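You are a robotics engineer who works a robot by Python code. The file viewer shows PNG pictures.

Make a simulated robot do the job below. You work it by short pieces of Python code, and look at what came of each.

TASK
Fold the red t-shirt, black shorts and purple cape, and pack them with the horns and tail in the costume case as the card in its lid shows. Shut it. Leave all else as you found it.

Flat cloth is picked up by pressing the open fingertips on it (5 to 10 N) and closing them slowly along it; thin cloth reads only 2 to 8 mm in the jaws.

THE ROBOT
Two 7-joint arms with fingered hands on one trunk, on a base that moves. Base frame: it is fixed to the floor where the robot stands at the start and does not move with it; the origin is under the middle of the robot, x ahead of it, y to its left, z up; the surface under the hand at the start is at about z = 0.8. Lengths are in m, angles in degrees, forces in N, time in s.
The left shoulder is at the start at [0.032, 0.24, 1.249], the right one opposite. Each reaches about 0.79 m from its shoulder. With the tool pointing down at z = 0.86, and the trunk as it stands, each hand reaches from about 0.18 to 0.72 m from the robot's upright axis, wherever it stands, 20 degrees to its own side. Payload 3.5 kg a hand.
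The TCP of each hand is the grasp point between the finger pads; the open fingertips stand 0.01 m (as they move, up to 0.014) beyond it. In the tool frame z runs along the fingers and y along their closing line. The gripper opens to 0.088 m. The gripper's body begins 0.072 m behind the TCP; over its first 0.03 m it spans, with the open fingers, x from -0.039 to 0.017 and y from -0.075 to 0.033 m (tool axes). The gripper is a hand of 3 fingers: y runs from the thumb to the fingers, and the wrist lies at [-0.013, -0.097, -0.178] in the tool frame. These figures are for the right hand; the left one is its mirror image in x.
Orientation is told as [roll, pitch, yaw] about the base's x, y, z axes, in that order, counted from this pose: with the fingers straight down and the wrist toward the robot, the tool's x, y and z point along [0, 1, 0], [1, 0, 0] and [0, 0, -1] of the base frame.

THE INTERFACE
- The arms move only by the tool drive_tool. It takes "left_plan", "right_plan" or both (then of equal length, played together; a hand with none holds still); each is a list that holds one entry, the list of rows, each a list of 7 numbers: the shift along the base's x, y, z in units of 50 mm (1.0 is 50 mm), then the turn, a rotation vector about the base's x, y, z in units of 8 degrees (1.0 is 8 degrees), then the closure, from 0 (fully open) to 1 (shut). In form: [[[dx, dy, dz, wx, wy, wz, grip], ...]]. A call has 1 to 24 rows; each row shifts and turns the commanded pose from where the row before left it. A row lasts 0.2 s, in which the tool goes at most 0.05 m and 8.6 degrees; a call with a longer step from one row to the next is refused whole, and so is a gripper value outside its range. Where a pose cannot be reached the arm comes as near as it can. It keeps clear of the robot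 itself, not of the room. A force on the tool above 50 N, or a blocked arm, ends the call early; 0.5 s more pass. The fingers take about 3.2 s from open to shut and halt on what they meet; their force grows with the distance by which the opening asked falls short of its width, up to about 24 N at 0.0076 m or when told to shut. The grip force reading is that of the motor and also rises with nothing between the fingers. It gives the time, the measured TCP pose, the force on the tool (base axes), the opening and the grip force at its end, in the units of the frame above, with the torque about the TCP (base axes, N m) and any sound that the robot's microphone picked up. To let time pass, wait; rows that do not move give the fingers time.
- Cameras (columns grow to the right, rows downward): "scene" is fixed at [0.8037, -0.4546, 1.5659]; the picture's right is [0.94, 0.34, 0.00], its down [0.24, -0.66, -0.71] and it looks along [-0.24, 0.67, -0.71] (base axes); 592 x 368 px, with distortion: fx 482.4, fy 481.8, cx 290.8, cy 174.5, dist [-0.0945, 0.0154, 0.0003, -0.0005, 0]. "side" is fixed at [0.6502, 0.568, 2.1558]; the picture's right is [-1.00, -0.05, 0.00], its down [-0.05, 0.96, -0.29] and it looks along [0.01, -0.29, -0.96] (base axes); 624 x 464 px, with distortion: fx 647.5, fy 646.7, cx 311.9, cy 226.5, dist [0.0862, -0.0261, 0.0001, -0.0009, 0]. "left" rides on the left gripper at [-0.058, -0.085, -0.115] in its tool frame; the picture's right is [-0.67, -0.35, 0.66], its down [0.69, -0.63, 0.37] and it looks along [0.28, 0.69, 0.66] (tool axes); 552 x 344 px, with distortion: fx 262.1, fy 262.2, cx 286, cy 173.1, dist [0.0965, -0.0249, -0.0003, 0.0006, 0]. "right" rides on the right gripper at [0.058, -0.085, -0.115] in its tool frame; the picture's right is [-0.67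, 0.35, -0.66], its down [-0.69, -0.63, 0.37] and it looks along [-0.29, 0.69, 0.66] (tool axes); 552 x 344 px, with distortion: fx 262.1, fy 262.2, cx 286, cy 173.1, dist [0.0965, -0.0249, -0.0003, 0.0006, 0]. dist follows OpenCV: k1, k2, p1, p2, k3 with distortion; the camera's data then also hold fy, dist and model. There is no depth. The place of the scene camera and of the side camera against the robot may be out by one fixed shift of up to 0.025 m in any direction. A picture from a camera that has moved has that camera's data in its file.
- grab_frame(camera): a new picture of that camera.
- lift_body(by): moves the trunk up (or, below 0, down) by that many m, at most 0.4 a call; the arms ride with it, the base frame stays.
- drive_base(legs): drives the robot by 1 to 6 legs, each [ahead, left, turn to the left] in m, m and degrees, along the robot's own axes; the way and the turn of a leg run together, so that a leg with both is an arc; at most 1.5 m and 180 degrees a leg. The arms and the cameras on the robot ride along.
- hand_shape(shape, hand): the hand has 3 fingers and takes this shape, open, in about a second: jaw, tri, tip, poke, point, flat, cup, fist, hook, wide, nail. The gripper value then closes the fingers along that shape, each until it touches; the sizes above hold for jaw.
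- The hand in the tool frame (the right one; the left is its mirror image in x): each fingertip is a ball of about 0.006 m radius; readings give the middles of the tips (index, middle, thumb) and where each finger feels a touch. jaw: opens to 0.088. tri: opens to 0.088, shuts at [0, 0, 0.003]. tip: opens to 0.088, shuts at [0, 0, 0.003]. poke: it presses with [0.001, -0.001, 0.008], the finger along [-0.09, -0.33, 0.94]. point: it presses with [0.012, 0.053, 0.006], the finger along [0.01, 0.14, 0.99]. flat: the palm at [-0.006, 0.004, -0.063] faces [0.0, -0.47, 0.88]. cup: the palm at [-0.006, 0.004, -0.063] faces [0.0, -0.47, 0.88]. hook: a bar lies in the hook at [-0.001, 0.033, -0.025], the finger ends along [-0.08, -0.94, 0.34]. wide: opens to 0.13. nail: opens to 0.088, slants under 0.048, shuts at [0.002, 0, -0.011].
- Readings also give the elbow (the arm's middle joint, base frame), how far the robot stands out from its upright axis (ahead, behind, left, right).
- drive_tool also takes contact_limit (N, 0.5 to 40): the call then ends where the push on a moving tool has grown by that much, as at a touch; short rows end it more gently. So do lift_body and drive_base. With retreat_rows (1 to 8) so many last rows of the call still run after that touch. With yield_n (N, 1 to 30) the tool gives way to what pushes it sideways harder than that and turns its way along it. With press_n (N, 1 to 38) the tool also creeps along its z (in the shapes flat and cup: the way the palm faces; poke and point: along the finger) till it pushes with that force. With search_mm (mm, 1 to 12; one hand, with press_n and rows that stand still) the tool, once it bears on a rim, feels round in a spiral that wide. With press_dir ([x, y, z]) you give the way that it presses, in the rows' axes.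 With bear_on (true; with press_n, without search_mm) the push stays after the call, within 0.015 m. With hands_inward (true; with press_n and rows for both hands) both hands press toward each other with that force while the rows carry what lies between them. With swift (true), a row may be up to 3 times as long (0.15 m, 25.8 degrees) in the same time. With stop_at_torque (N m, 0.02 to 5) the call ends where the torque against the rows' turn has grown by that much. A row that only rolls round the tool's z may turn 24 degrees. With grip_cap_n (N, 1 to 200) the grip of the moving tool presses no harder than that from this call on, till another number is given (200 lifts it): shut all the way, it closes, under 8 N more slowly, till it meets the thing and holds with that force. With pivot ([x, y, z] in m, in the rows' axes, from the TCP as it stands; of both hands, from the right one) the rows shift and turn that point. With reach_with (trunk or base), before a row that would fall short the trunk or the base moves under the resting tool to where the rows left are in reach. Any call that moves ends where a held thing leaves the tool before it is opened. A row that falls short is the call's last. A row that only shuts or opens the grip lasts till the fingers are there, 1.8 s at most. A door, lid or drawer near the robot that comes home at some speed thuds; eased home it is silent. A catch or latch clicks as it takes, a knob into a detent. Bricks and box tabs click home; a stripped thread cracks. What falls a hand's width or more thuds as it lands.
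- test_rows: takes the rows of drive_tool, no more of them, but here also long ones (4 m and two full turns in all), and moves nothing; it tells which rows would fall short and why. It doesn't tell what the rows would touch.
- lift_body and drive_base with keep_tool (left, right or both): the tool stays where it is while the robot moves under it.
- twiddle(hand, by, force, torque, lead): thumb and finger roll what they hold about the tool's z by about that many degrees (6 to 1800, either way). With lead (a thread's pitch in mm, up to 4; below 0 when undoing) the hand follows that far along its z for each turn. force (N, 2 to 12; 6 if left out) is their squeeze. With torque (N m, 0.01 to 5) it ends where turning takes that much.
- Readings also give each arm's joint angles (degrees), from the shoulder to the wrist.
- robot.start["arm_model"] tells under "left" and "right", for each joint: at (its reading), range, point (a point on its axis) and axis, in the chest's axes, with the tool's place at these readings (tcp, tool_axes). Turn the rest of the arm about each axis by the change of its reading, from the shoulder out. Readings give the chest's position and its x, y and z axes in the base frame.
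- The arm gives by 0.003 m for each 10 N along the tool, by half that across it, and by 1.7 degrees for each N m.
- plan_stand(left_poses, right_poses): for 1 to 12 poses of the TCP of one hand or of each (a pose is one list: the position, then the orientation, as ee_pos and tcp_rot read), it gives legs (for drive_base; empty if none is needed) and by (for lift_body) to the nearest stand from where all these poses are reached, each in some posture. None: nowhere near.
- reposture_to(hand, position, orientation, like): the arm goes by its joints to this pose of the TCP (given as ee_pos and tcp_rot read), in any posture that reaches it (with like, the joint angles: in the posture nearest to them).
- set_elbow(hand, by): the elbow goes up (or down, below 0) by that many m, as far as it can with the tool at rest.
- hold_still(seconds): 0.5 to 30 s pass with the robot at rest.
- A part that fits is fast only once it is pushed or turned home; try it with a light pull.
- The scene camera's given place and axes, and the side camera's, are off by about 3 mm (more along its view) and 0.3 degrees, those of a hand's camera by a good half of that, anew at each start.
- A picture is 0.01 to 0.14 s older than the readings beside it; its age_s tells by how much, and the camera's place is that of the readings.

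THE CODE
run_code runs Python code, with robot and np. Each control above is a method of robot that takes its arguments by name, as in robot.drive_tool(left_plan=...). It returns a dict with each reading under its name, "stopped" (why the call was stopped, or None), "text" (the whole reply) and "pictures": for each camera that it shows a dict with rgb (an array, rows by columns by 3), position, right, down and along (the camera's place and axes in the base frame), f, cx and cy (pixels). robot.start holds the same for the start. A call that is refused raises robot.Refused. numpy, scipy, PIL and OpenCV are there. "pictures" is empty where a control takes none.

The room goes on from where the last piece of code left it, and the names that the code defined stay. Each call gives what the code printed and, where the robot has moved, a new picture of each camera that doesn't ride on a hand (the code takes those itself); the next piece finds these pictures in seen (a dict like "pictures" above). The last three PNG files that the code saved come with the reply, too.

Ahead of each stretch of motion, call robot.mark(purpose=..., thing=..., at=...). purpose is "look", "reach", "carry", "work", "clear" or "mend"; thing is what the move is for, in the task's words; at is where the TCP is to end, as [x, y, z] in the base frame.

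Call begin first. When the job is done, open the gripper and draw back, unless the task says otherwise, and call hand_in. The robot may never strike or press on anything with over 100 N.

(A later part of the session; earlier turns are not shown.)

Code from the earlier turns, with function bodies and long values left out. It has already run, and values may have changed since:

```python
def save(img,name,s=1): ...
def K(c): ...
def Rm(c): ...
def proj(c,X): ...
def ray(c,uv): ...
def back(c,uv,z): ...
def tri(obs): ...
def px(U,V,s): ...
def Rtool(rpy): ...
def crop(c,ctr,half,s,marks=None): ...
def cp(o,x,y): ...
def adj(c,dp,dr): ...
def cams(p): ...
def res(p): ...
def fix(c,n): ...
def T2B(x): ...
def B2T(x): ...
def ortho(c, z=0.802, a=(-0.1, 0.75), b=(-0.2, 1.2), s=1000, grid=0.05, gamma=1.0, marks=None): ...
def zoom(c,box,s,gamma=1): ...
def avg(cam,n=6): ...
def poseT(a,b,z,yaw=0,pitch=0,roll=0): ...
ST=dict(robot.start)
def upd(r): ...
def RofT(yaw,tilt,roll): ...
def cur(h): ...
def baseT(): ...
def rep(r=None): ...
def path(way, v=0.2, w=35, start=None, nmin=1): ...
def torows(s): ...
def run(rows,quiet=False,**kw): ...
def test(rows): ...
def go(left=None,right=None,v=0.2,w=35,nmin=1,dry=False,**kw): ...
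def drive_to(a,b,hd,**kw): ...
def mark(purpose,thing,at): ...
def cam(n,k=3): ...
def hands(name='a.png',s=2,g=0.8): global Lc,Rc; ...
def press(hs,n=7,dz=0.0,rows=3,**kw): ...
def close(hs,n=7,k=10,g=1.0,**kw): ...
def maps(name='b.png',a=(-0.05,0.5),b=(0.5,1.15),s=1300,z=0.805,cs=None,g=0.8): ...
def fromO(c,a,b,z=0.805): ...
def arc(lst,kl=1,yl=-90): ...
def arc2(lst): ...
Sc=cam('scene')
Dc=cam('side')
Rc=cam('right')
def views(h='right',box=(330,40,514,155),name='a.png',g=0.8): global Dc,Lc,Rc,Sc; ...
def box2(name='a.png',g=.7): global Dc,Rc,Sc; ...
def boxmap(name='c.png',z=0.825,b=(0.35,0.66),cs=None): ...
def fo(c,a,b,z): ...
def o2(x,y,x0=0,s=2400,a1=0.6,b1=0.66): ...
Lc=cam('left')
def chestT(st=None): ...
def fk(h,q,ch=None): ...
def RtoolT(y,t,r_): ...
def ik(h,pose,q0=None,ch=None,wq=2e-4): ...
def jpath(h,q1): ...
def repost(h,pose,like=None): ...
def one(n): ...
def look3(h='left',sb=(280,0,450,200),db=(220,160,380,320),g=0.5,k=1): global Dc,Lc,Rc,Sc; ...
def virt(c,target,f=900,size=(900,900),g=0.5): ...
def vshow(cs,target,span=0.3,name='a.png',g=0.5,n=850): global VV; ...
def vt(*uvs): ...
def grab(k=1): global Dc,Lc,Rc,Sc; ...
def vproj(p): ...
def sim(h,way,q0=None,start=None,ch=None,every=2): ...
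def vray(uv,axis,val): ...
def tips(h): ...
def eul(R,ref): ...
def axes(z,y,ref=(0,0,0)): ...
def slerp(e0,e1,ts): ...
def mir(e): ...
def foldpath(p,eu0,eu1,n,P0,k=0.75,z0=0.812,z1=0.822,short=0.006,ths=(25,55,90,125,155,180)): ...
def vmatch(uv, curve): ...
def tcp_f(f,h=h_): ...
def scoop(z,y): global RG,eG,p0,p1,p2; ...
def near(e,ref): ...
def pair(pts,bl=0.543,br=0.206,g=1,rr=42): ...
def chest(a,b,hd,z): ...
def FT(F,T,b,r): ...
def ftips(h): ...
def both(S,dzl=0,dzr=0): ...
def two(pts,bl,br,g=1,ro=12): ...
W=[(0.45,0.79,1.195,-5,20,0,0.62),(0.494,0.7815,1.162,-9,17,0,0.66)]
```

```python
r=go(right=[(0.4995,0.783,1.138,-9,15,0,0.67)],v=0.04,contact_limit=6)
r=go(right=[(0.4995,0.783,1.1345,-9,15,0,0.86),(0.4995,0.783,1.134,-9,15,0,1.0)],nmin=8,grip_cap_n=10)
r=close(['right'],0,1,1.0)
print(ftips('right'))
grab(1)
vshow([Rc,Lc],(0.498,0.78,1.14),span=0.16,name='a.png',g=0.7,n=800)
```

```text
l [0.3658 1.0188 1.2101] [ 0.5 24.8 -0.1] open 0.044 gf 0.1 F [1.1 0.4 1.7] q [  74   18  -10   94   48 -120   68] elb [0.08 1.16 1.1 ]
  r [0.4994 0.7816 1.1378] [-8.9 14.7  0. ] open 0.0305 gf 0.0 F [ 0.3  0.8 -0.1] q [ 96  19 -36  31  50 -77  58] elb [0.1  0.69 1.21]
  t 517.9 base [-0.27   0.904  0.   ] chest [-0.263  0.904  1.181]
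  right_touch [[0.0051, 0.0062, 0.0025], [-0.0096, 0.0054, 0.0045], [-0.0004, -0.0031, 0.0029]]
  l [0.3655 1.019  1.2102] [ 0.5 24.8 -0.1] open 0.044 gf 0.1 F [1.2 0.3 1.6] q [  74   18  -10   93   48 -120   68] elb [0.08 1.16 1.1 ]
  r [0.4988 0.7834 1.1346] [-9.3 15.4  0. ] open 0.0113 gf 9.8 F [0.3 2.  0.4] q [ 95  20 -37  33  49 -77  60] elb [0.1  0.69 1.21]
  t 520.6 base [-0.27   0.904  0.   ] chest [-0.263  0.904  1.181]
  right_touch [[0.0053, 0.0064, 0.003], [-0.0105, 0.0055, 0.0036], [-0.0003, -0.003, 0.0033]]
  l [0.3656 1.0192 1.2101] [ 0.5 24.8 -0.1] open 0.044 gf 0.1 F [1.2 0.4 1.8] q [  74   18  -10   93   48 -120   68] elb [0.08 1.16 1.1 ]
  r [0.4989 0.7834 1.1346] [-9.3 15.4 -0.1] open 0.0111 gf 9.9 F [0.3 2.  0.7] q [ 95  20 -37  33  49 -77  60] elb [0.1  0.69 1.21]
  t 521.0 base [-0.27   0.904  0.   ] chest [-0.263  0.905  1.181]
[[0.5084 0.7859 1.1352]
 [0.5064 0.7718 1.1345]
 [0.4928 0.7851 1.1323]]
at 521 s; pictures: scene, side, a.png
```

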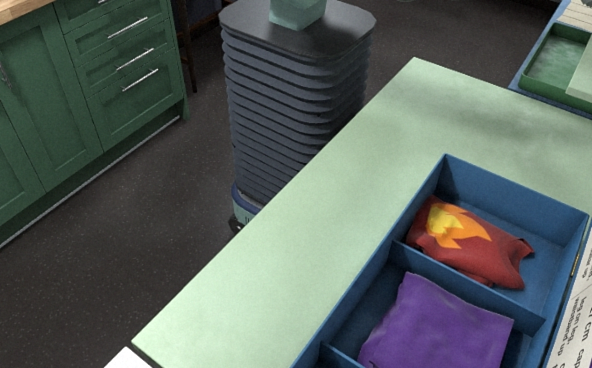

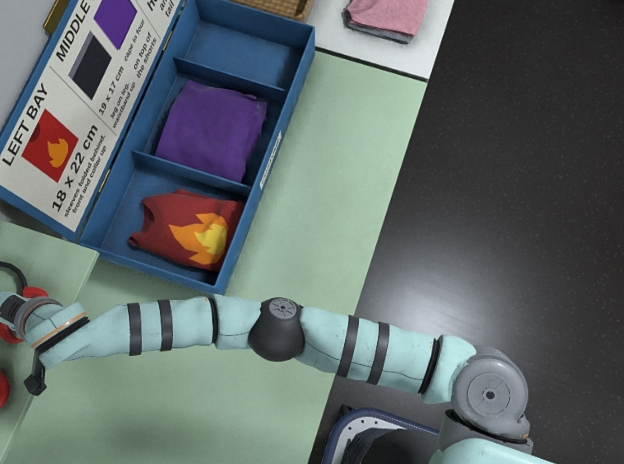

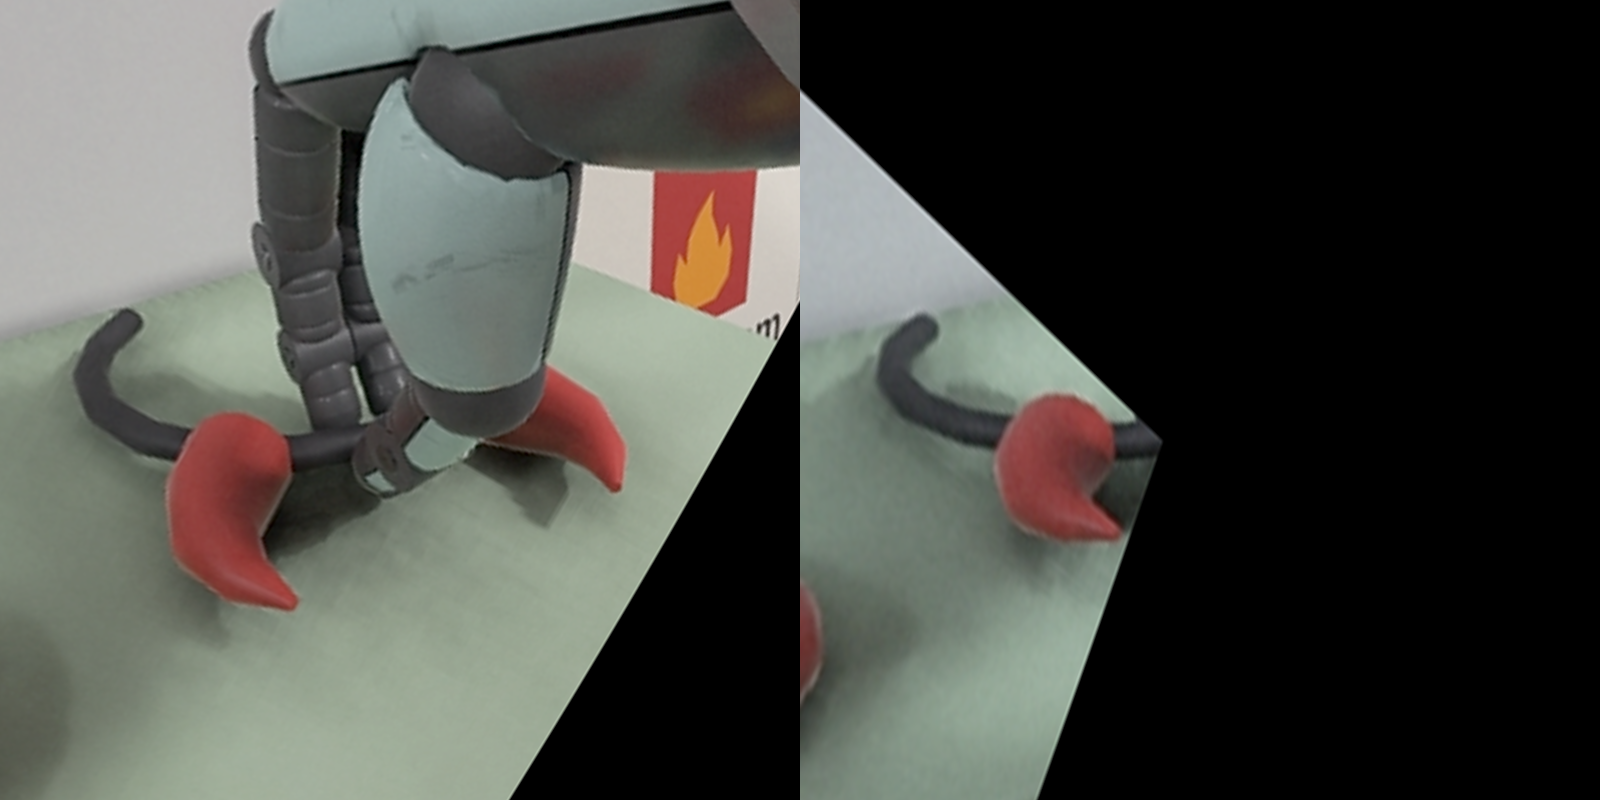

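```python
mark('carry','horns',(0.445,0.087,0.82))
r=go(right=[(0.495,0.783,1.155,-9,15,0,1),(0.48,0.78,1.18,-8,16,0,1)],v=0.05)
grab(1)
vshow([Rc,Dc],(0.48,0.78,1.18),span=0.18,name='a.png',g=0.7,n=800)
```

```text
right_touch [[0.0053, 0.0047, 0.0043], [-0.0079, 0.0057, 0.0033], [-0.001, -0.0024, 0.0026]]
  l [0.3658 1.0188 1.2101] [ 0.5 24.8 -0.1] open 0.044 gf 0.1 F [1.2 0.  1.5] q [  74   18  -10   94   48 -120   68] elb [0.08 1.16 1.1 ]
  r [0.4801 0.7805 1.1792] [-8.  15.8 -0.1] open 0.0111 gf 10.2 F [ 0.   0.2 -1.2] q [ 94  23 -33  44  52 -87  62] elb [0.1  0.67 1.21]
  t 523.5 base [-0.27   0.904  0.   ] chest [-0.263  0.904  1.181]
at 524 s; pictures: scene, side, a.png
```

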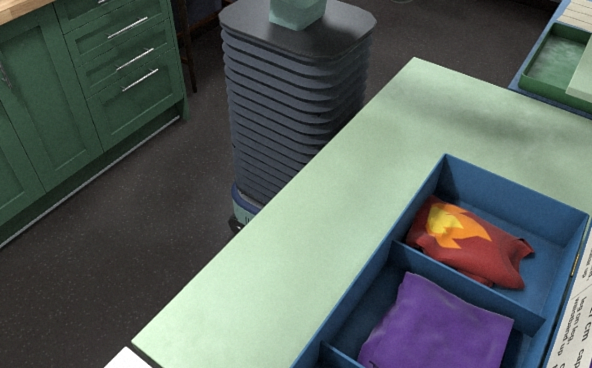

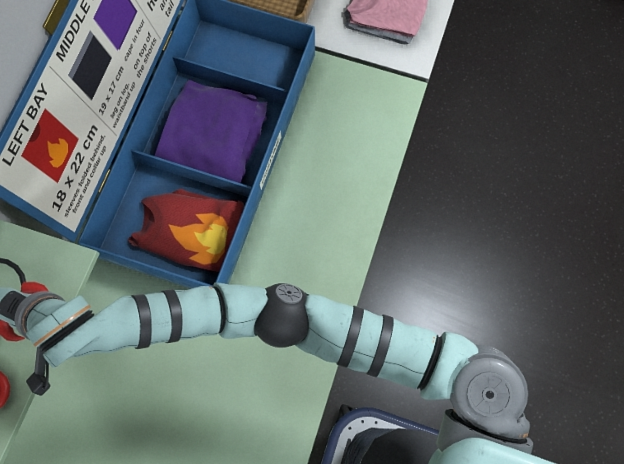

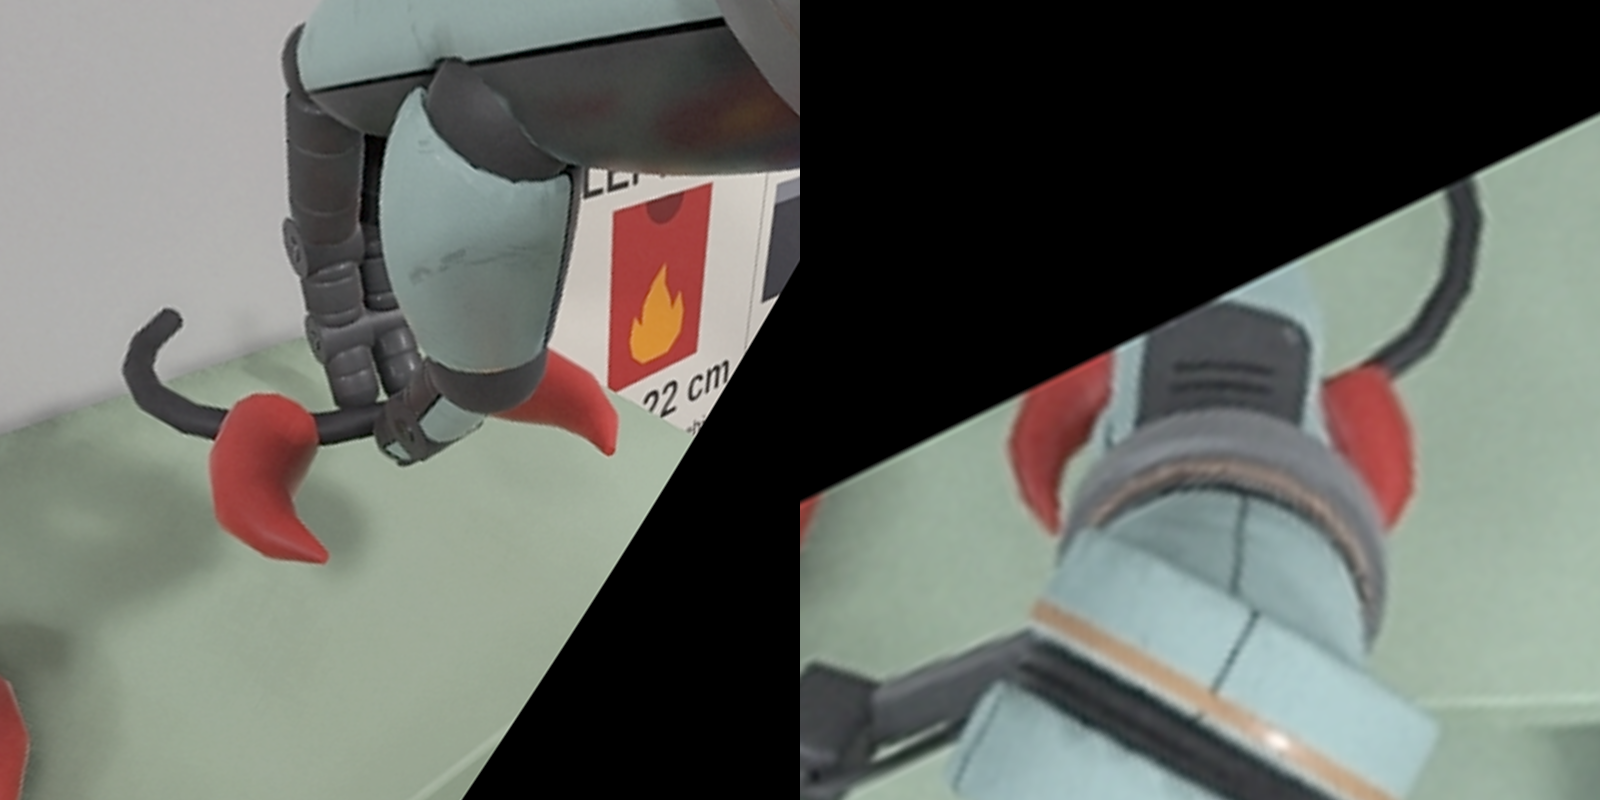

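```python
mark('reach','tail',(0.49,0.902,1.131))
WL=[(0.41,1.05,1.205,-25,12,16,0.25),(0.45,1.066,1.195,-50,0,33,0.0)]
WR=[(0.44,0.76,1.185,-4,15,0,1),(0.40,0.74,1.18,0,15,0,1)]
if go(left=WL,right=WR,dry=True):
    r=go(left=WL,right=WR,v=0.12)
    r=drive_to(-0.27,0.74,0)
    grab(3)
    vshow([Lc,Rc],(0.49,0.90,1.13),span=0.18,name='a.png',g=0.7,n=800)
    maps('b.png',a=(0.43,0.57),b=(0.83,0.97),s=4000,z=1.128,cs=(Lc,Rc,Dc),g=0.7)
    print(ftips('left'))
```

```text
TEST n=10 k=1 ['every row is in reach']
  right_touch [[0.0046, 0.0054, 0.0044], [-0.0089, 0.0052, 0.0038], [-0.0016, -0.0031, 0.0027]]
  l [0.4493 1.0662 1.194 ] [-50.    0.2  32.9] open 0.0821 gf 0.0 F [-0.3  1.3  0.2] q [ 88  26 -15  54  65 -97  -8] elb [0.09 1.17 1.19]
  r [0.3996 0.7396 1.1797] [ 0.  15.   0.5] open 0.0095 gf 9.8 F [-0.6  1.4  0. ] q [  79   38  -27   81   69 -106   70] elb [0.08 0.57 1.16]
  t 526.6 base [-0.27   0.904  0.   ] chest [-0.263  0.904  1.18 ]
  right_touch [[0.0058, 0.005, 0.0044], [-0.0098, 0.0051, 0.0052], [-0.0011, -0.0035, 0.0038]]
  l [0.4495 0.9004 1.1947] [-49.9  -0.1  33.1] open 0.0821 gf 0.2 F [0.4 1.3 2.7] q [ 88  26 -15  54  65 -97  -8] elb [0.09 1.01 1.19]
  r [0.4    0.5739 1.1796] [ 0.1 14.9  0.4] open 0.0078 gf 9.8 F [-0.1  0.6 -0.9] q [  80   38  -27   81   69 -106   70] elb [0.08 0.41 1.16]
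  t 528.5 base [-0.268  0.738  0.4  ] chest [-0.262  0.737  1.18 ]
[[0.4772 0.8639 1.1888]
 [0.489  0.8688 1.1969]
 [0.4185 0.9388 1.1939]]
at 529 s; pictures: scene, side, a.png, b.png
```

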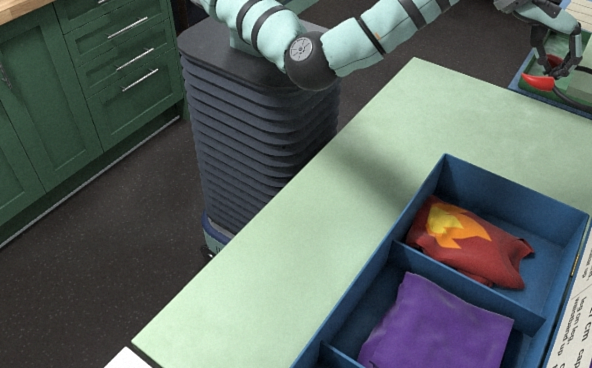

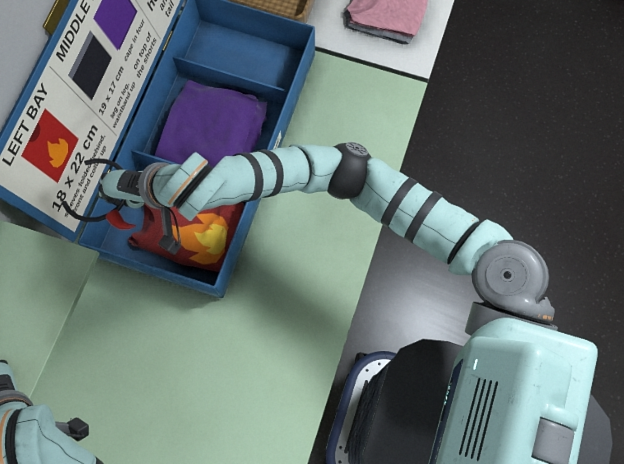

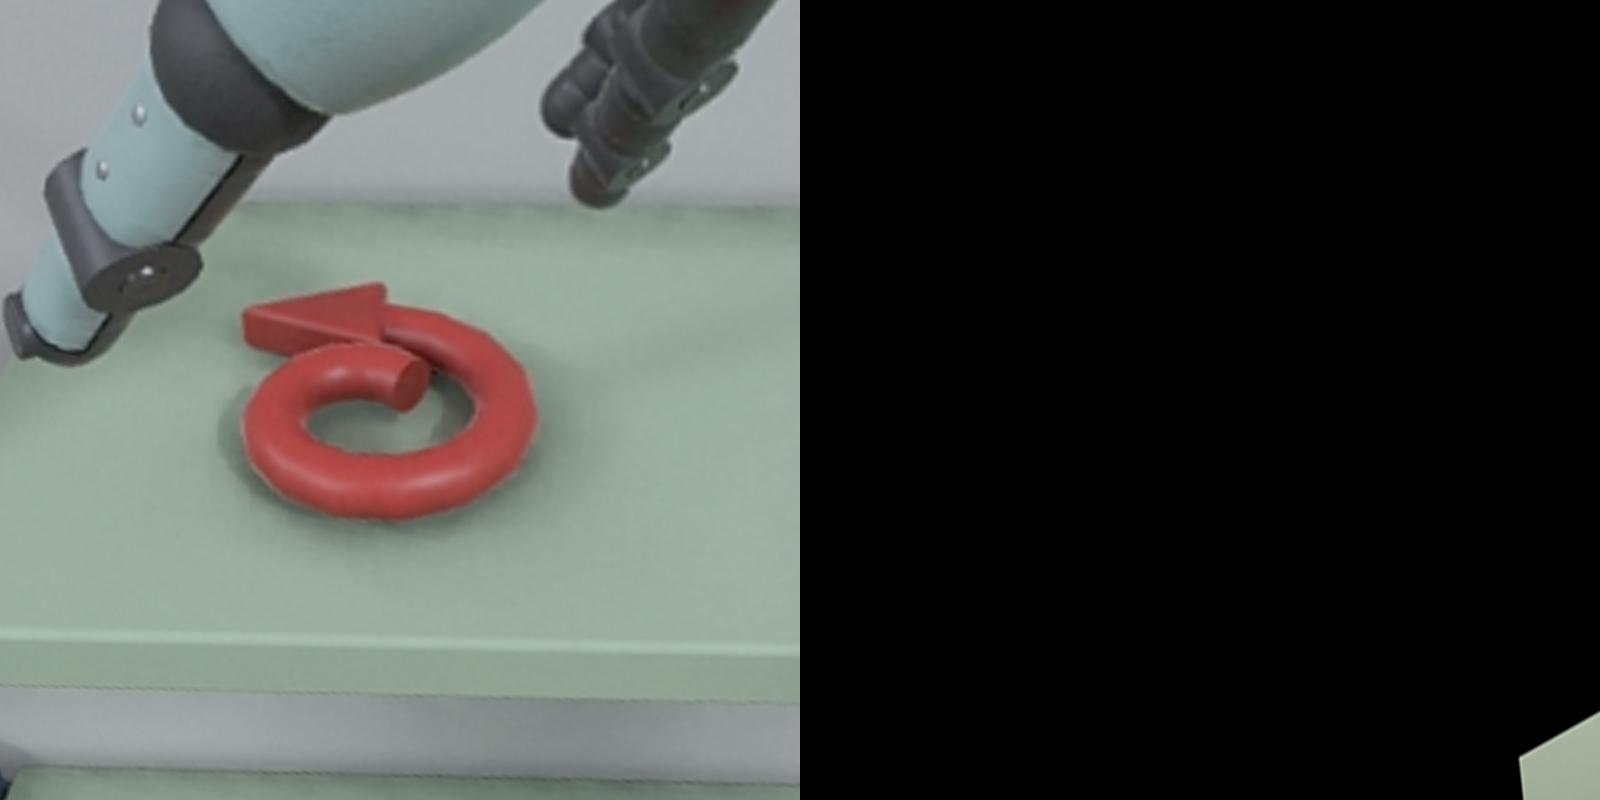

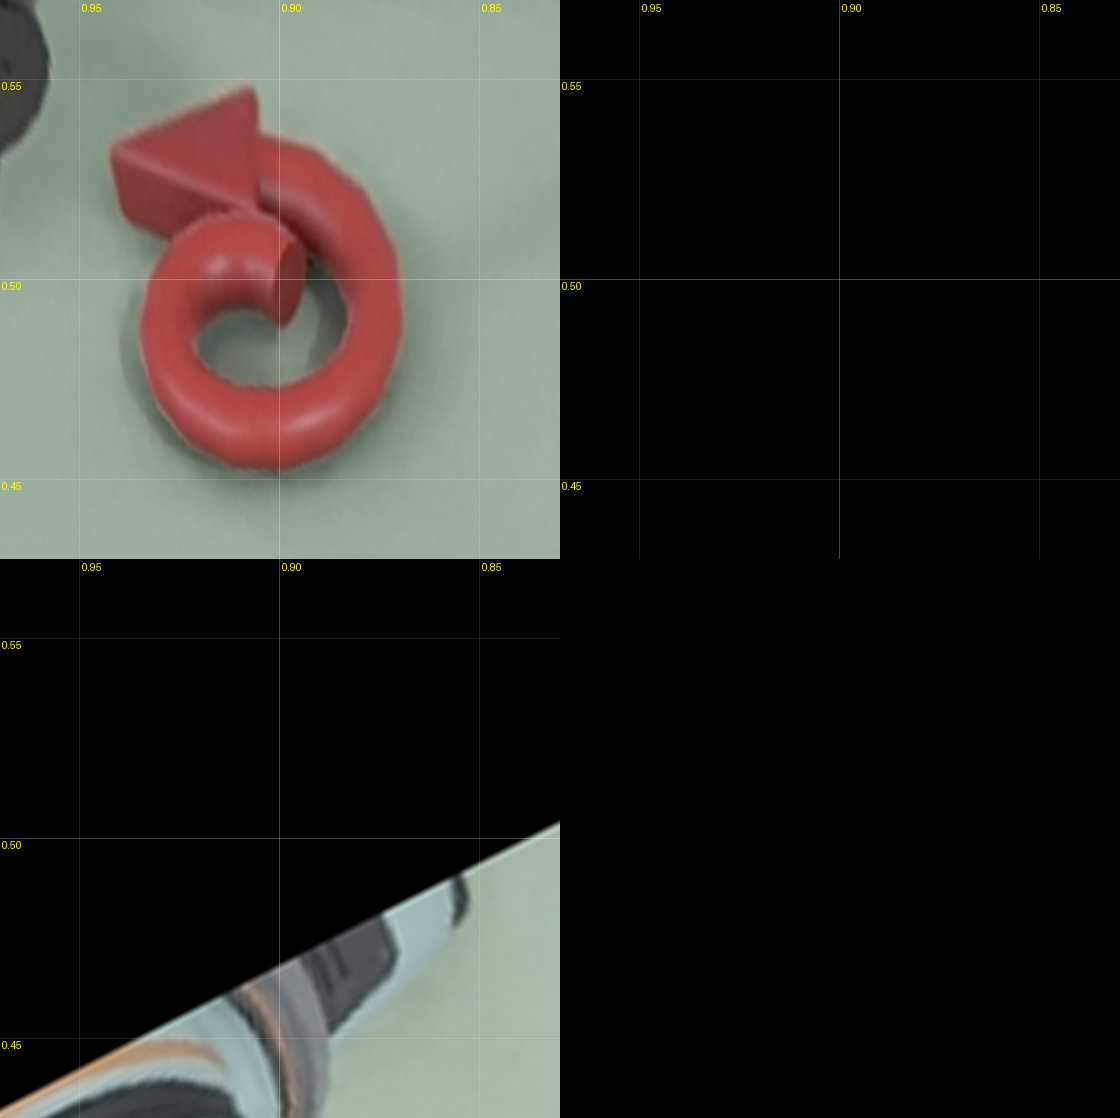

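```python
p=cur('right')[:3]
vshow([Rc,Sc],p,span=0.16,name='a.png',g=0.7,n=800)
print(ST['right_fingertips'],ST.get('right_touch'))
```

```text
[[0.0058, 0.0079, 0.0016], [-0.0103, 0.0075, 0.0032], [0.0008, -0.0073, 0.0017]] [[0.0058, 0.005, 0.0044], [-0.0098, 0.0051, 0.0052], [-0.0011, -0.0035, 0.0038]]
at 529 s; pictures: a.png
```

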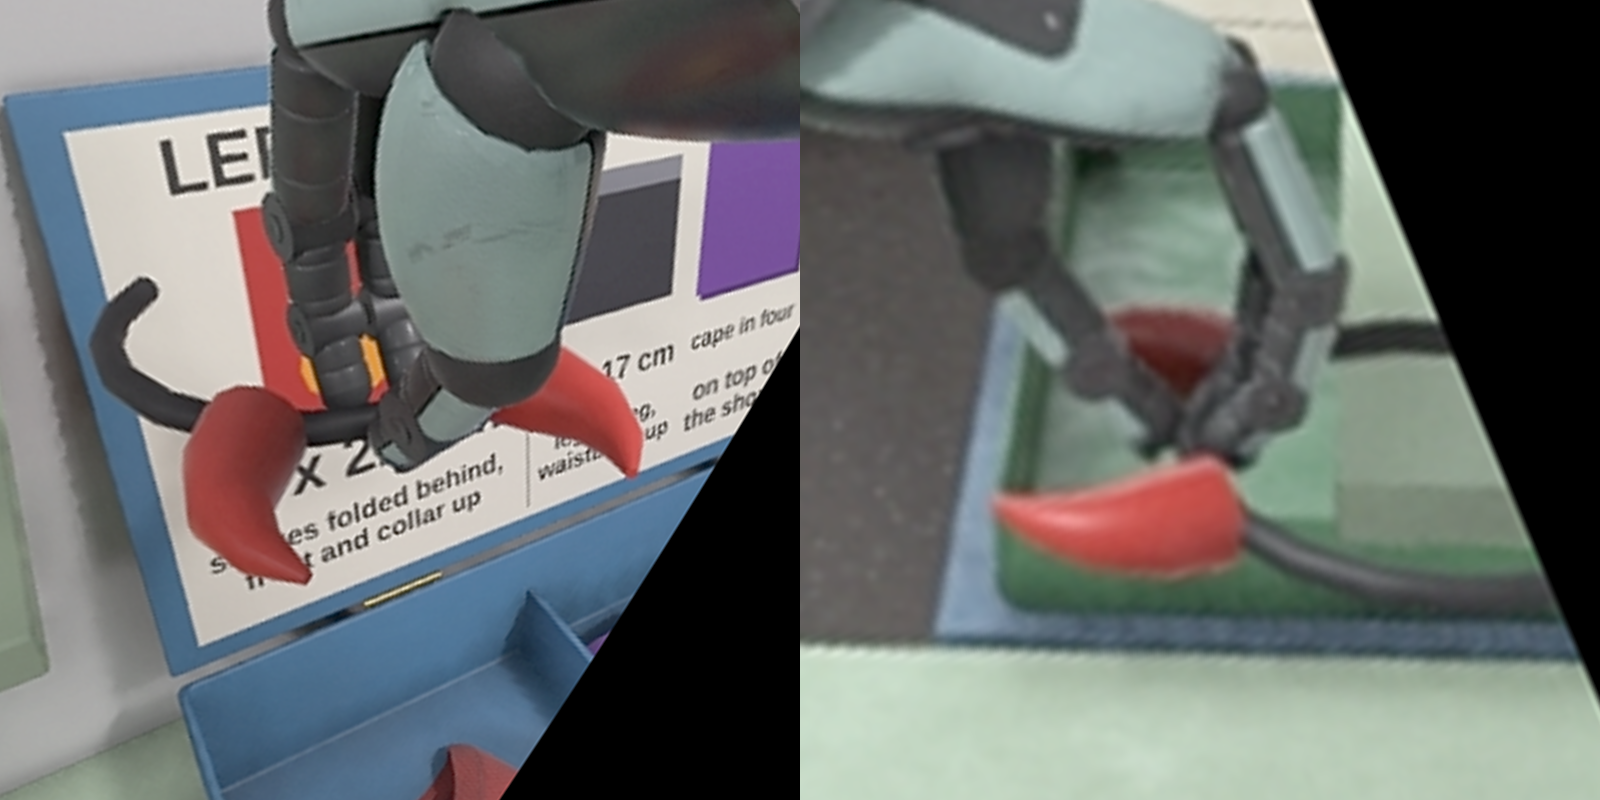

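```python
WL=[(0.48,0.901,1.17,-49,0,32,0),(0.49,0.9014,1.152,-49,0,31,0),(0.4905,0.9014,1.141,-49,0,31,0)]
WR=[(0.405,0.55,1.10,0,15,0,1),(0.41,0.52,1.0,0,15,0,1),(0.41,0.50,0.94,0,15,0,1)]
if go(left=WL,right=WR,dry=True):
    r=go(left=WL,right=WR,v=0.17)
    grab(1)
    vshow([Lc],(0.49,0.90,1.13),span=0.16,name='a.png',g=0.7,n=800);V1=VV
    maps('b.png',a=(0.43,0.57),b=(0.83,0.97),s=4000,z=1.128,cs=(Lc,),g=0.7)
    print(ftips('left'),ST['right_fingertips'])
    vshow([Rc],cur('right')[:3],span=0.16,name='c.png',g=0.7,n=800)
```

```text
TEST n=8 k=1 ['every row is in reach']
  right_touch [[0.0054, 0.005, 0.0056], [-0.0091, 0.0033, 0.0049], [-0.0013, -0.004, 0.0041]]
  l [0.4914 0.903  1.1413] [-48.9   0.1  31.2] open 0.0821 gf 0.0 F [-1.6 -0.   3.7] q [ 92  22 -17  32  60 -79 -22] elb [0.1  0.98 1.21]
  r [0.4096 0.5017 0.9399] [ 0.2 15.2 -0.1] open 0.007 gf 4.6 F [ 0.9  1.3 -0.4] q [ 52  40 -31  81  45 -70  56] elb [0.01 0.36 1.04]
  t 530.9 base [-0.268  0.738  0.4  ] chest [-0.263  0.738  1.18 ]
[[0.5195 0.8669 1.1357]
 [0.5315 0.8722 1.1433]
 [0.4597 0.9409 1.1403]] [[0.005, 0.0086, 0.0037], [-0.0095, 0.0077, 0.0036], [0.0003, -0.0088, 0.0018]]
at 531 s; pictures: scene, side, a.png, b.png, c.png
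```

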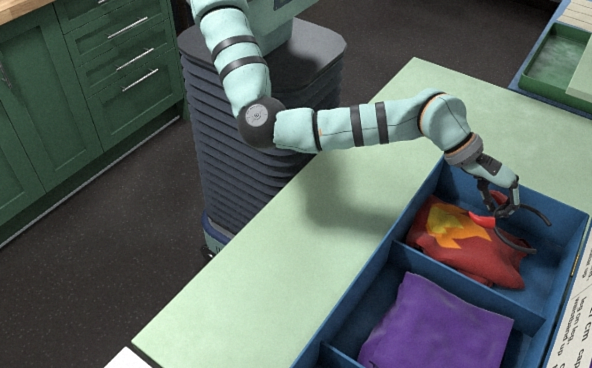

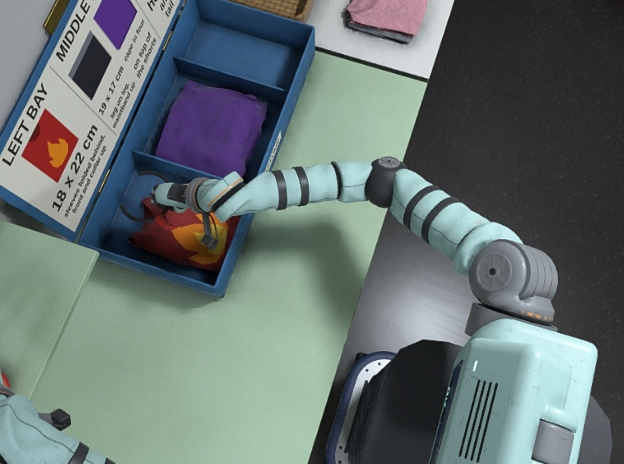

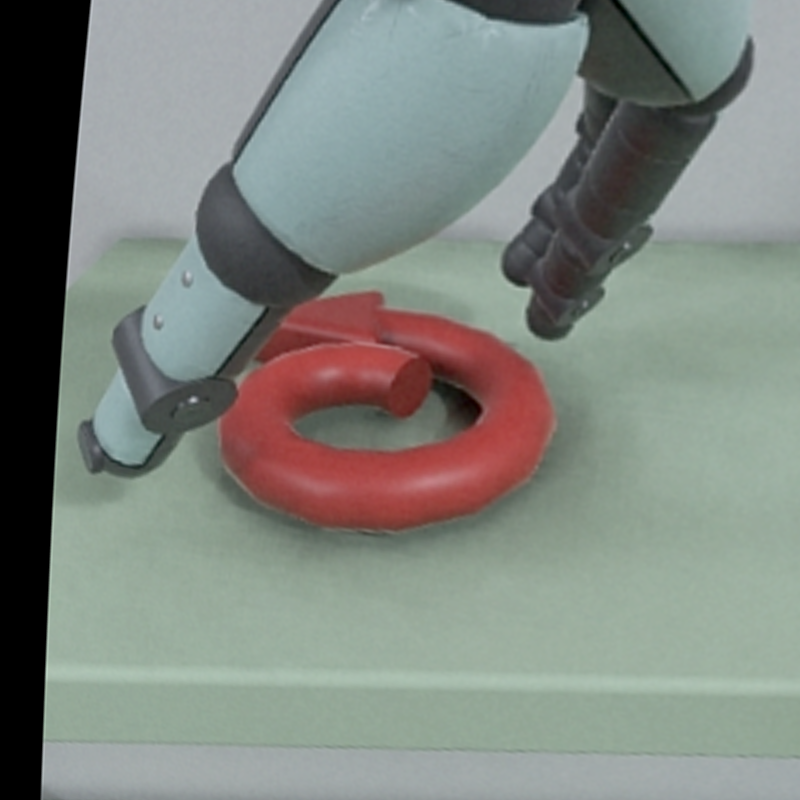

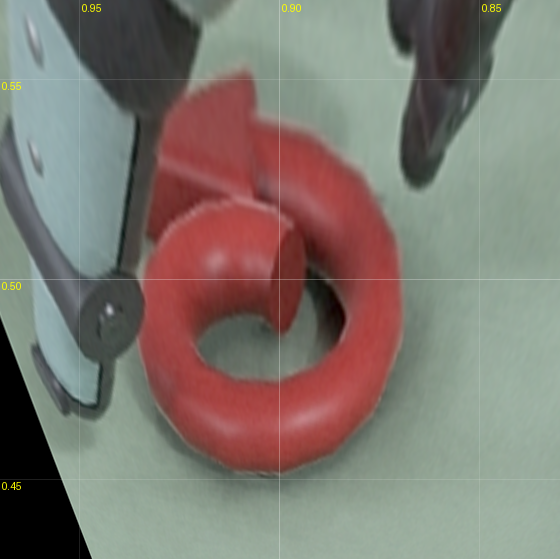

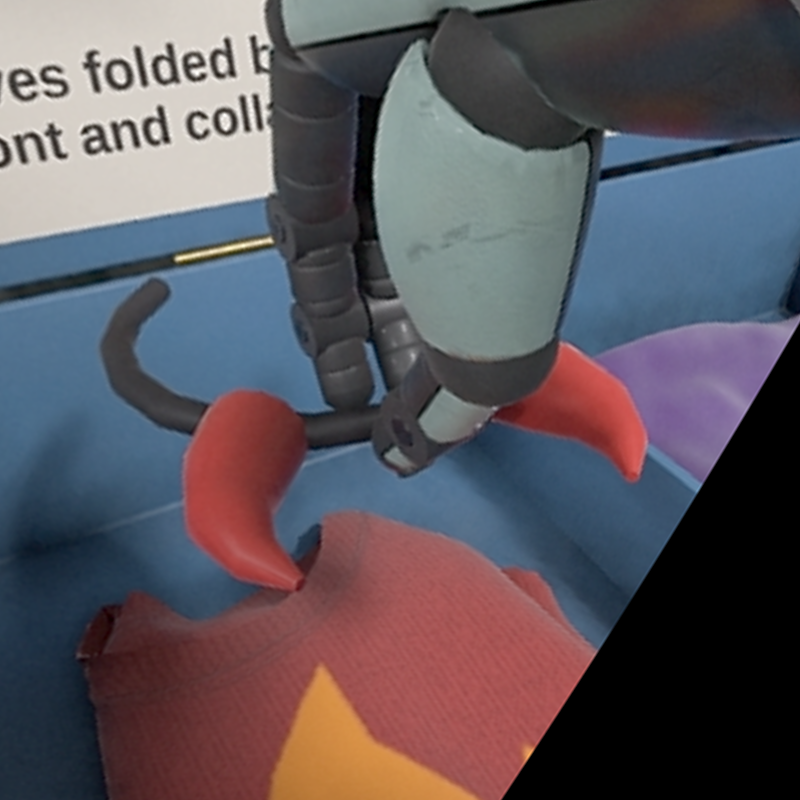

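```python
r=go(left=[(0.4905,0.902,1.1305,-49,0,31,0)],v=0.03,nmin=3,contact_limit=5)
print(ftips('left'))
p=cur('left')
r=go(left=[(0.4905,0.902,p[2],-49,0,31,0.2),(0.4905,0.902,p[2],-49,0,31,0.45)],nmin=6,grip_cap_n=9)
r=close(['left'],0,1,1.0)
print(ftips('left'),ST['left_fingertips'])
grab(1)
vshow([Lc],(0.49,0.90,1.13),span=0.16,name='a.png',g=0.7,n=800)
```

```text
left_touch [[-0.0076, 0.0465, 0.0082], None, None]
  right_touch [[0.0058, 0.0049, 0.0057], [-0.0091, 0.0036, 0.0034], [-0.0011, -0.0036, 0.0043]]
  l [0.4896 0.9018 1.1306] [-48.8  -0.   30.7] open 0.0821 gf 0.2 F [-0.7  0.1  2.7] q [ 91  22 -17  34  60 -79 -21] elb [0.1  0.98 1.2 ]
  r [0.4095 0.5015 0.94  ] [ 0.2 15.2 -0.1] open 0.007 gf 4.8 F [ 0.8  1.3 -0.3] q [ 52  40 -31  81  45 -70  56] elb [0.01 0.36 1.04]
  t 532.0 base [-0.268  0.738  0.4  ] chest [-0.263  0.738  1.18 ]
[[0.5186 0.8646 1.1256]
 [0.5298 0.871  1.1324]
 [0.4578 0.9396 1.1297]]
  left_touch [[-0.0052, 0.0411, 0.0066], [0.0067, 0.0356, 0.0049], [0.0001, -0.0313, 0.004]]
  right_touch [[0.0055, 0.0045, 0.0051], [-0.0085, 0.0037, 0.0043], [-0.0007, -0.0044, 0.0036]]
  l [0.4908 0.9011 1.1314] [-49.4   0.3  31.2] open 0.074 gf 8.9 F [-0.3 -0.7  4.4] q [ 91  22 -17  34  60 -79 -22] elb [0.1  0.98 1.2 ]
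  r [0.4094 0.5012 0.94  ] [ 0.2 15.2 -0.1] open 0.007 gf 5.5 F [ 0.8  1.4 -0.6] q [ 52  40 -31  81  45 -70  56] elb [0.01 0.36 1.04]
  t 533.8 base [-0.268  0.738  0.4  ] chest [-0.263  0.738  1.18 ]
  left_touch [[-0.005, 0.0404, 0.0053], [0.008, 0.0362, 0.0044], [0.001, -0.0313, 0.0044]]
  right_touch [[0.006, 0.0044, 0.0053], [-0.0084, 0.0035, 0.0042], [-0.0016, -0.0033, 0.0039]]
  l [0.4908 0.9013 1.1314] [-49.4   0.3  31.2] open 0.0705 gf 8.7 F [ 0.5 -0.4  4.6] q [ 91  22 -17  34  60 -79 -22] elb [0.1  0.98 1.2 ]
  r [0.4095 0.5013 0.94  ] [ 0.2 15.2 -0.1] open 0.007 gf 5.1 F [ 0.7  1.3 -0.5] q [ 52  40 -31  81  45 -70  56] elb [0.01 0.36 1.04]
  t 534.4 base [-0.268  0.738  0.4  ] chest [-0.263  0.738  1.18 ]
[[0.5151 0.8702 1.1266]
 [0.5243 0.8772 1.1326]
 [0.4691 0.9303 1.1281]] [[-0.0041, 0.0394, 0.0034], [0.0089, 0.0401, 0.0042], [0.0004, -0.0362, 0.0039]]
at 534 s; pictures: scene, side, a.png
```

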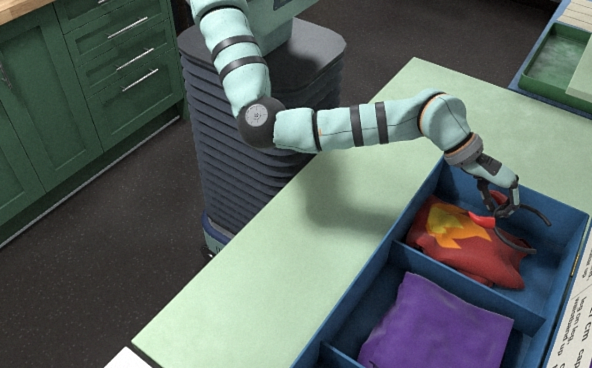

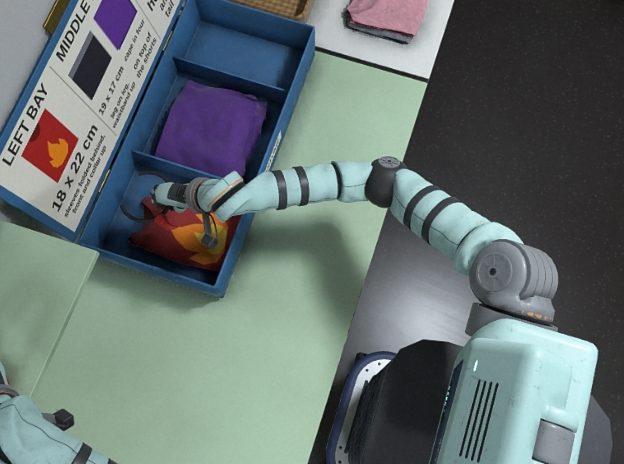

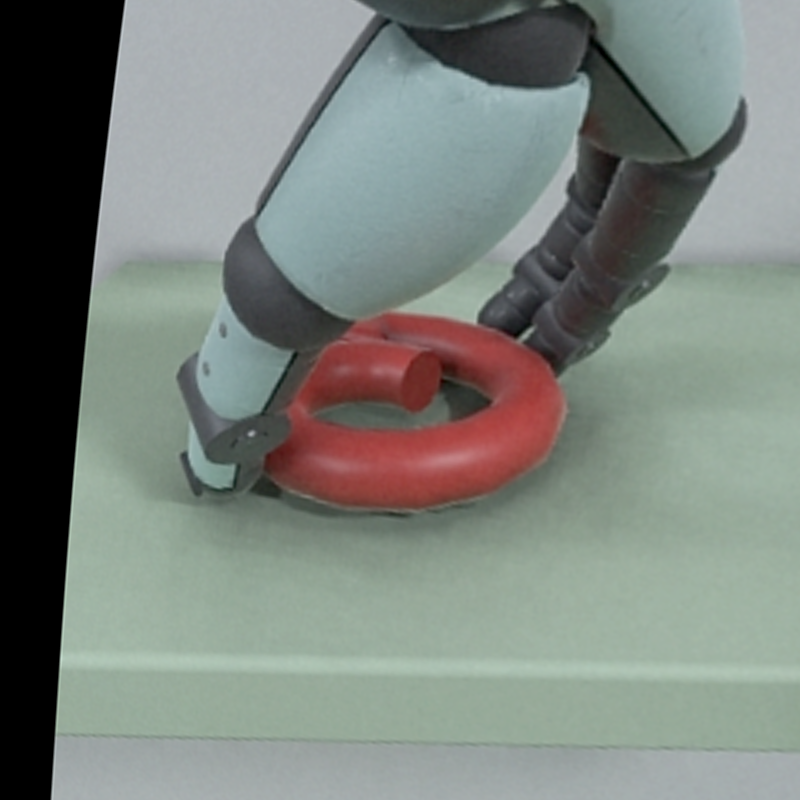

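```python
mark('carry','tail',(0.345,0.08,0.82))
r=go(left=[(0.489,0.9013,1.145,-49,0,31,1),(0.478,0.9,1.162,-49,0,31,1)],v=0.04)
print(ST['left_fingertips'])
grab(1)
vshow([Lc],cur('left')[:3],span=0.16,name='a.png',g=0.7,n=800)
```

```text
left_touch [[-0.0046, 0.0352, 0.0027], [0.0072, 0.0342, 0.0058], [0.0, -0.0313, 0.0021]]
  right_touch [[0.0051, 0.0047, 0.0054], [-0.0088, 0.0039, 0.0034], [-0.0016, -0.0044, 0.0035]]
  l [0.4776 0.901  1.1604] [-48.8  -0.5  31.1] open 0.0667 gf 9.0 F [-0.3  0.6  1.7] q [ 92  23 -16  39  61 -86 -16] elb [0.1  0.99 1.2 ]
  r [0.4096 0.5014 0.94  ] [ 0.2 15.2 -0.1] open 0.007 gf 4.7 F [ 0.8  1.6 -0.7] q [ 52  40 -31  81  45 -70  56] elb [0.01 0.36 1.04]
  t 536.1 base [-0.268  0.738  0.4  ] chest [-0.263  0.738  1.18 ]
[[-0.0044, 0.0393, 0.0022], [0.0087, 0.0389, 0.0038], [0.0001, -0.0364, 0.0029]]
at 536 s; pictures: scene, side, a.png
```

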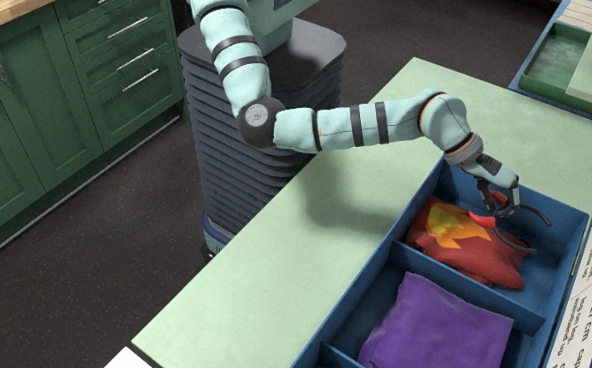

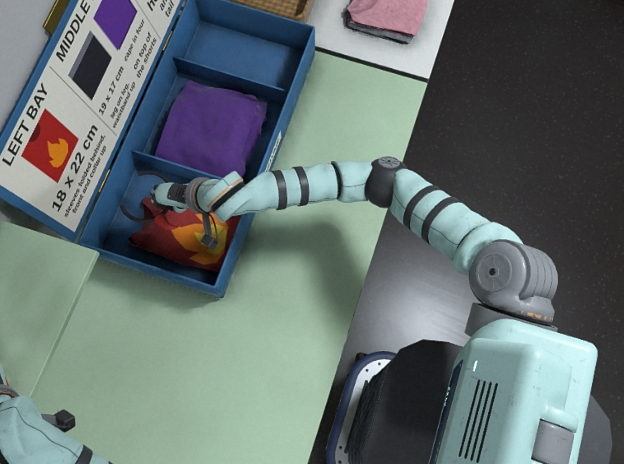

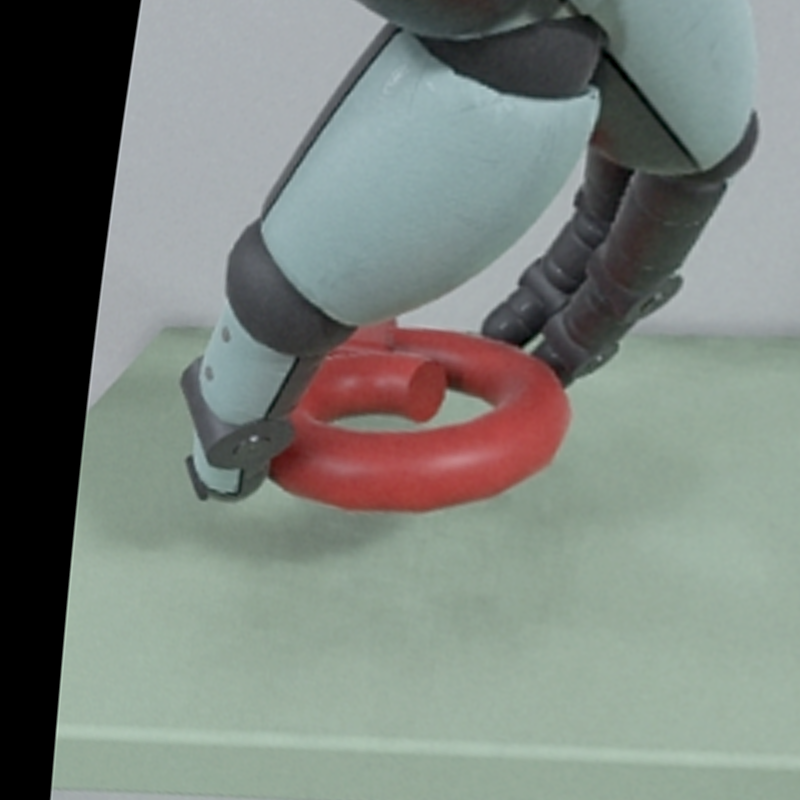

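```python
WL=[(0.41,0.90,1.168,-51,0,31,1),(0.345,0.90,1.14,-56,0,30,1),(0.335,0.90,1.06,-62,0,30,1),(0.34,0.90,0.965,-68,0,30,1)]
if go(left=WL,dry=True):
    r=go(left=WL,v=0.15)
    mark('carry','horns',(0.445,0.087,0.82))
    r=drive_to(-0.272,0.323,0)
    grab(2)
    maps('b.png',a=(0.24,0.6),b=(-0.06,0.24),s=2000,z=0.805,cs=(Rc,Dc),g=0.6)
    vshow([Rc,Lc,Dc,Sc],(0.42,0.09,0.87),span=0.36,name='a.png',g=0.7,n=800)
```

```text
TEST n=9 k=1 ['every row is in reach']
  left_touch [[-0.0033, 0.0348, 0.0044], [0.0072, 0.0345, 0.005], [-0.0008, -0.0315, 0.0034]]
  right_touch [[0.0053, 0.0046, 0.0045], [-0.0103, 0.003, 0.0046], [-0.0011, -0.0036, 0.0054]]
  l [0.3403 0.8999 0.9653] [-68.    0.3  29.7] open 0.0672 gf 8.7 F [0.5 0.4 1.1] q [ 46  26 -12  93  69 -92 -20] elb [0.   1.07 0.99]
  r [0.4097 0.5017 0.94  ] [ 0.2 15.2 -0.1] open 0.0046 gf 5.0 F [ 0.4  1.8 -0.8] q [ 52  40 -31  80  45 -69  56] elb [0.01 0.36 1.04]
  t 539.7 base [-0.268  0.738  0.4  ] chest [-0.263  0.739  1.18 ]
STOPPED: stopped in leg 1: the held thing left the tool; the commanded pose is now the measured one
  left_touch [[-0.0034, 0.0344, 0.0038], [0.0066, 0.0352, 0.0053], [-0.0012, -0.0301, 0.0027]]
  l [0.3358 0.4715 0.9652] [-68.7   0.3  29.8] open 0.0672 gf 8.9 F [-0.   0.1  0.9] q [ 46  26 -12  93  69 -92 -20] elb [-0.    0.65  0.99]
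  r [0.3998 0.0732 0.9406] [-0.5 15.2 -0.1] open 0.0 gf 8.3 F [-1.3  1.  -1. ] q [ 52  40 -31  81  45 -70  57] elb [ 0.   -0.07  1.04]
  t 543.8 base [-0.274  0.318 -0.6  ] chest [-0.27   0.317  1.18 ]
at 544 s; pictures: scene, side, b.png, a.png
```

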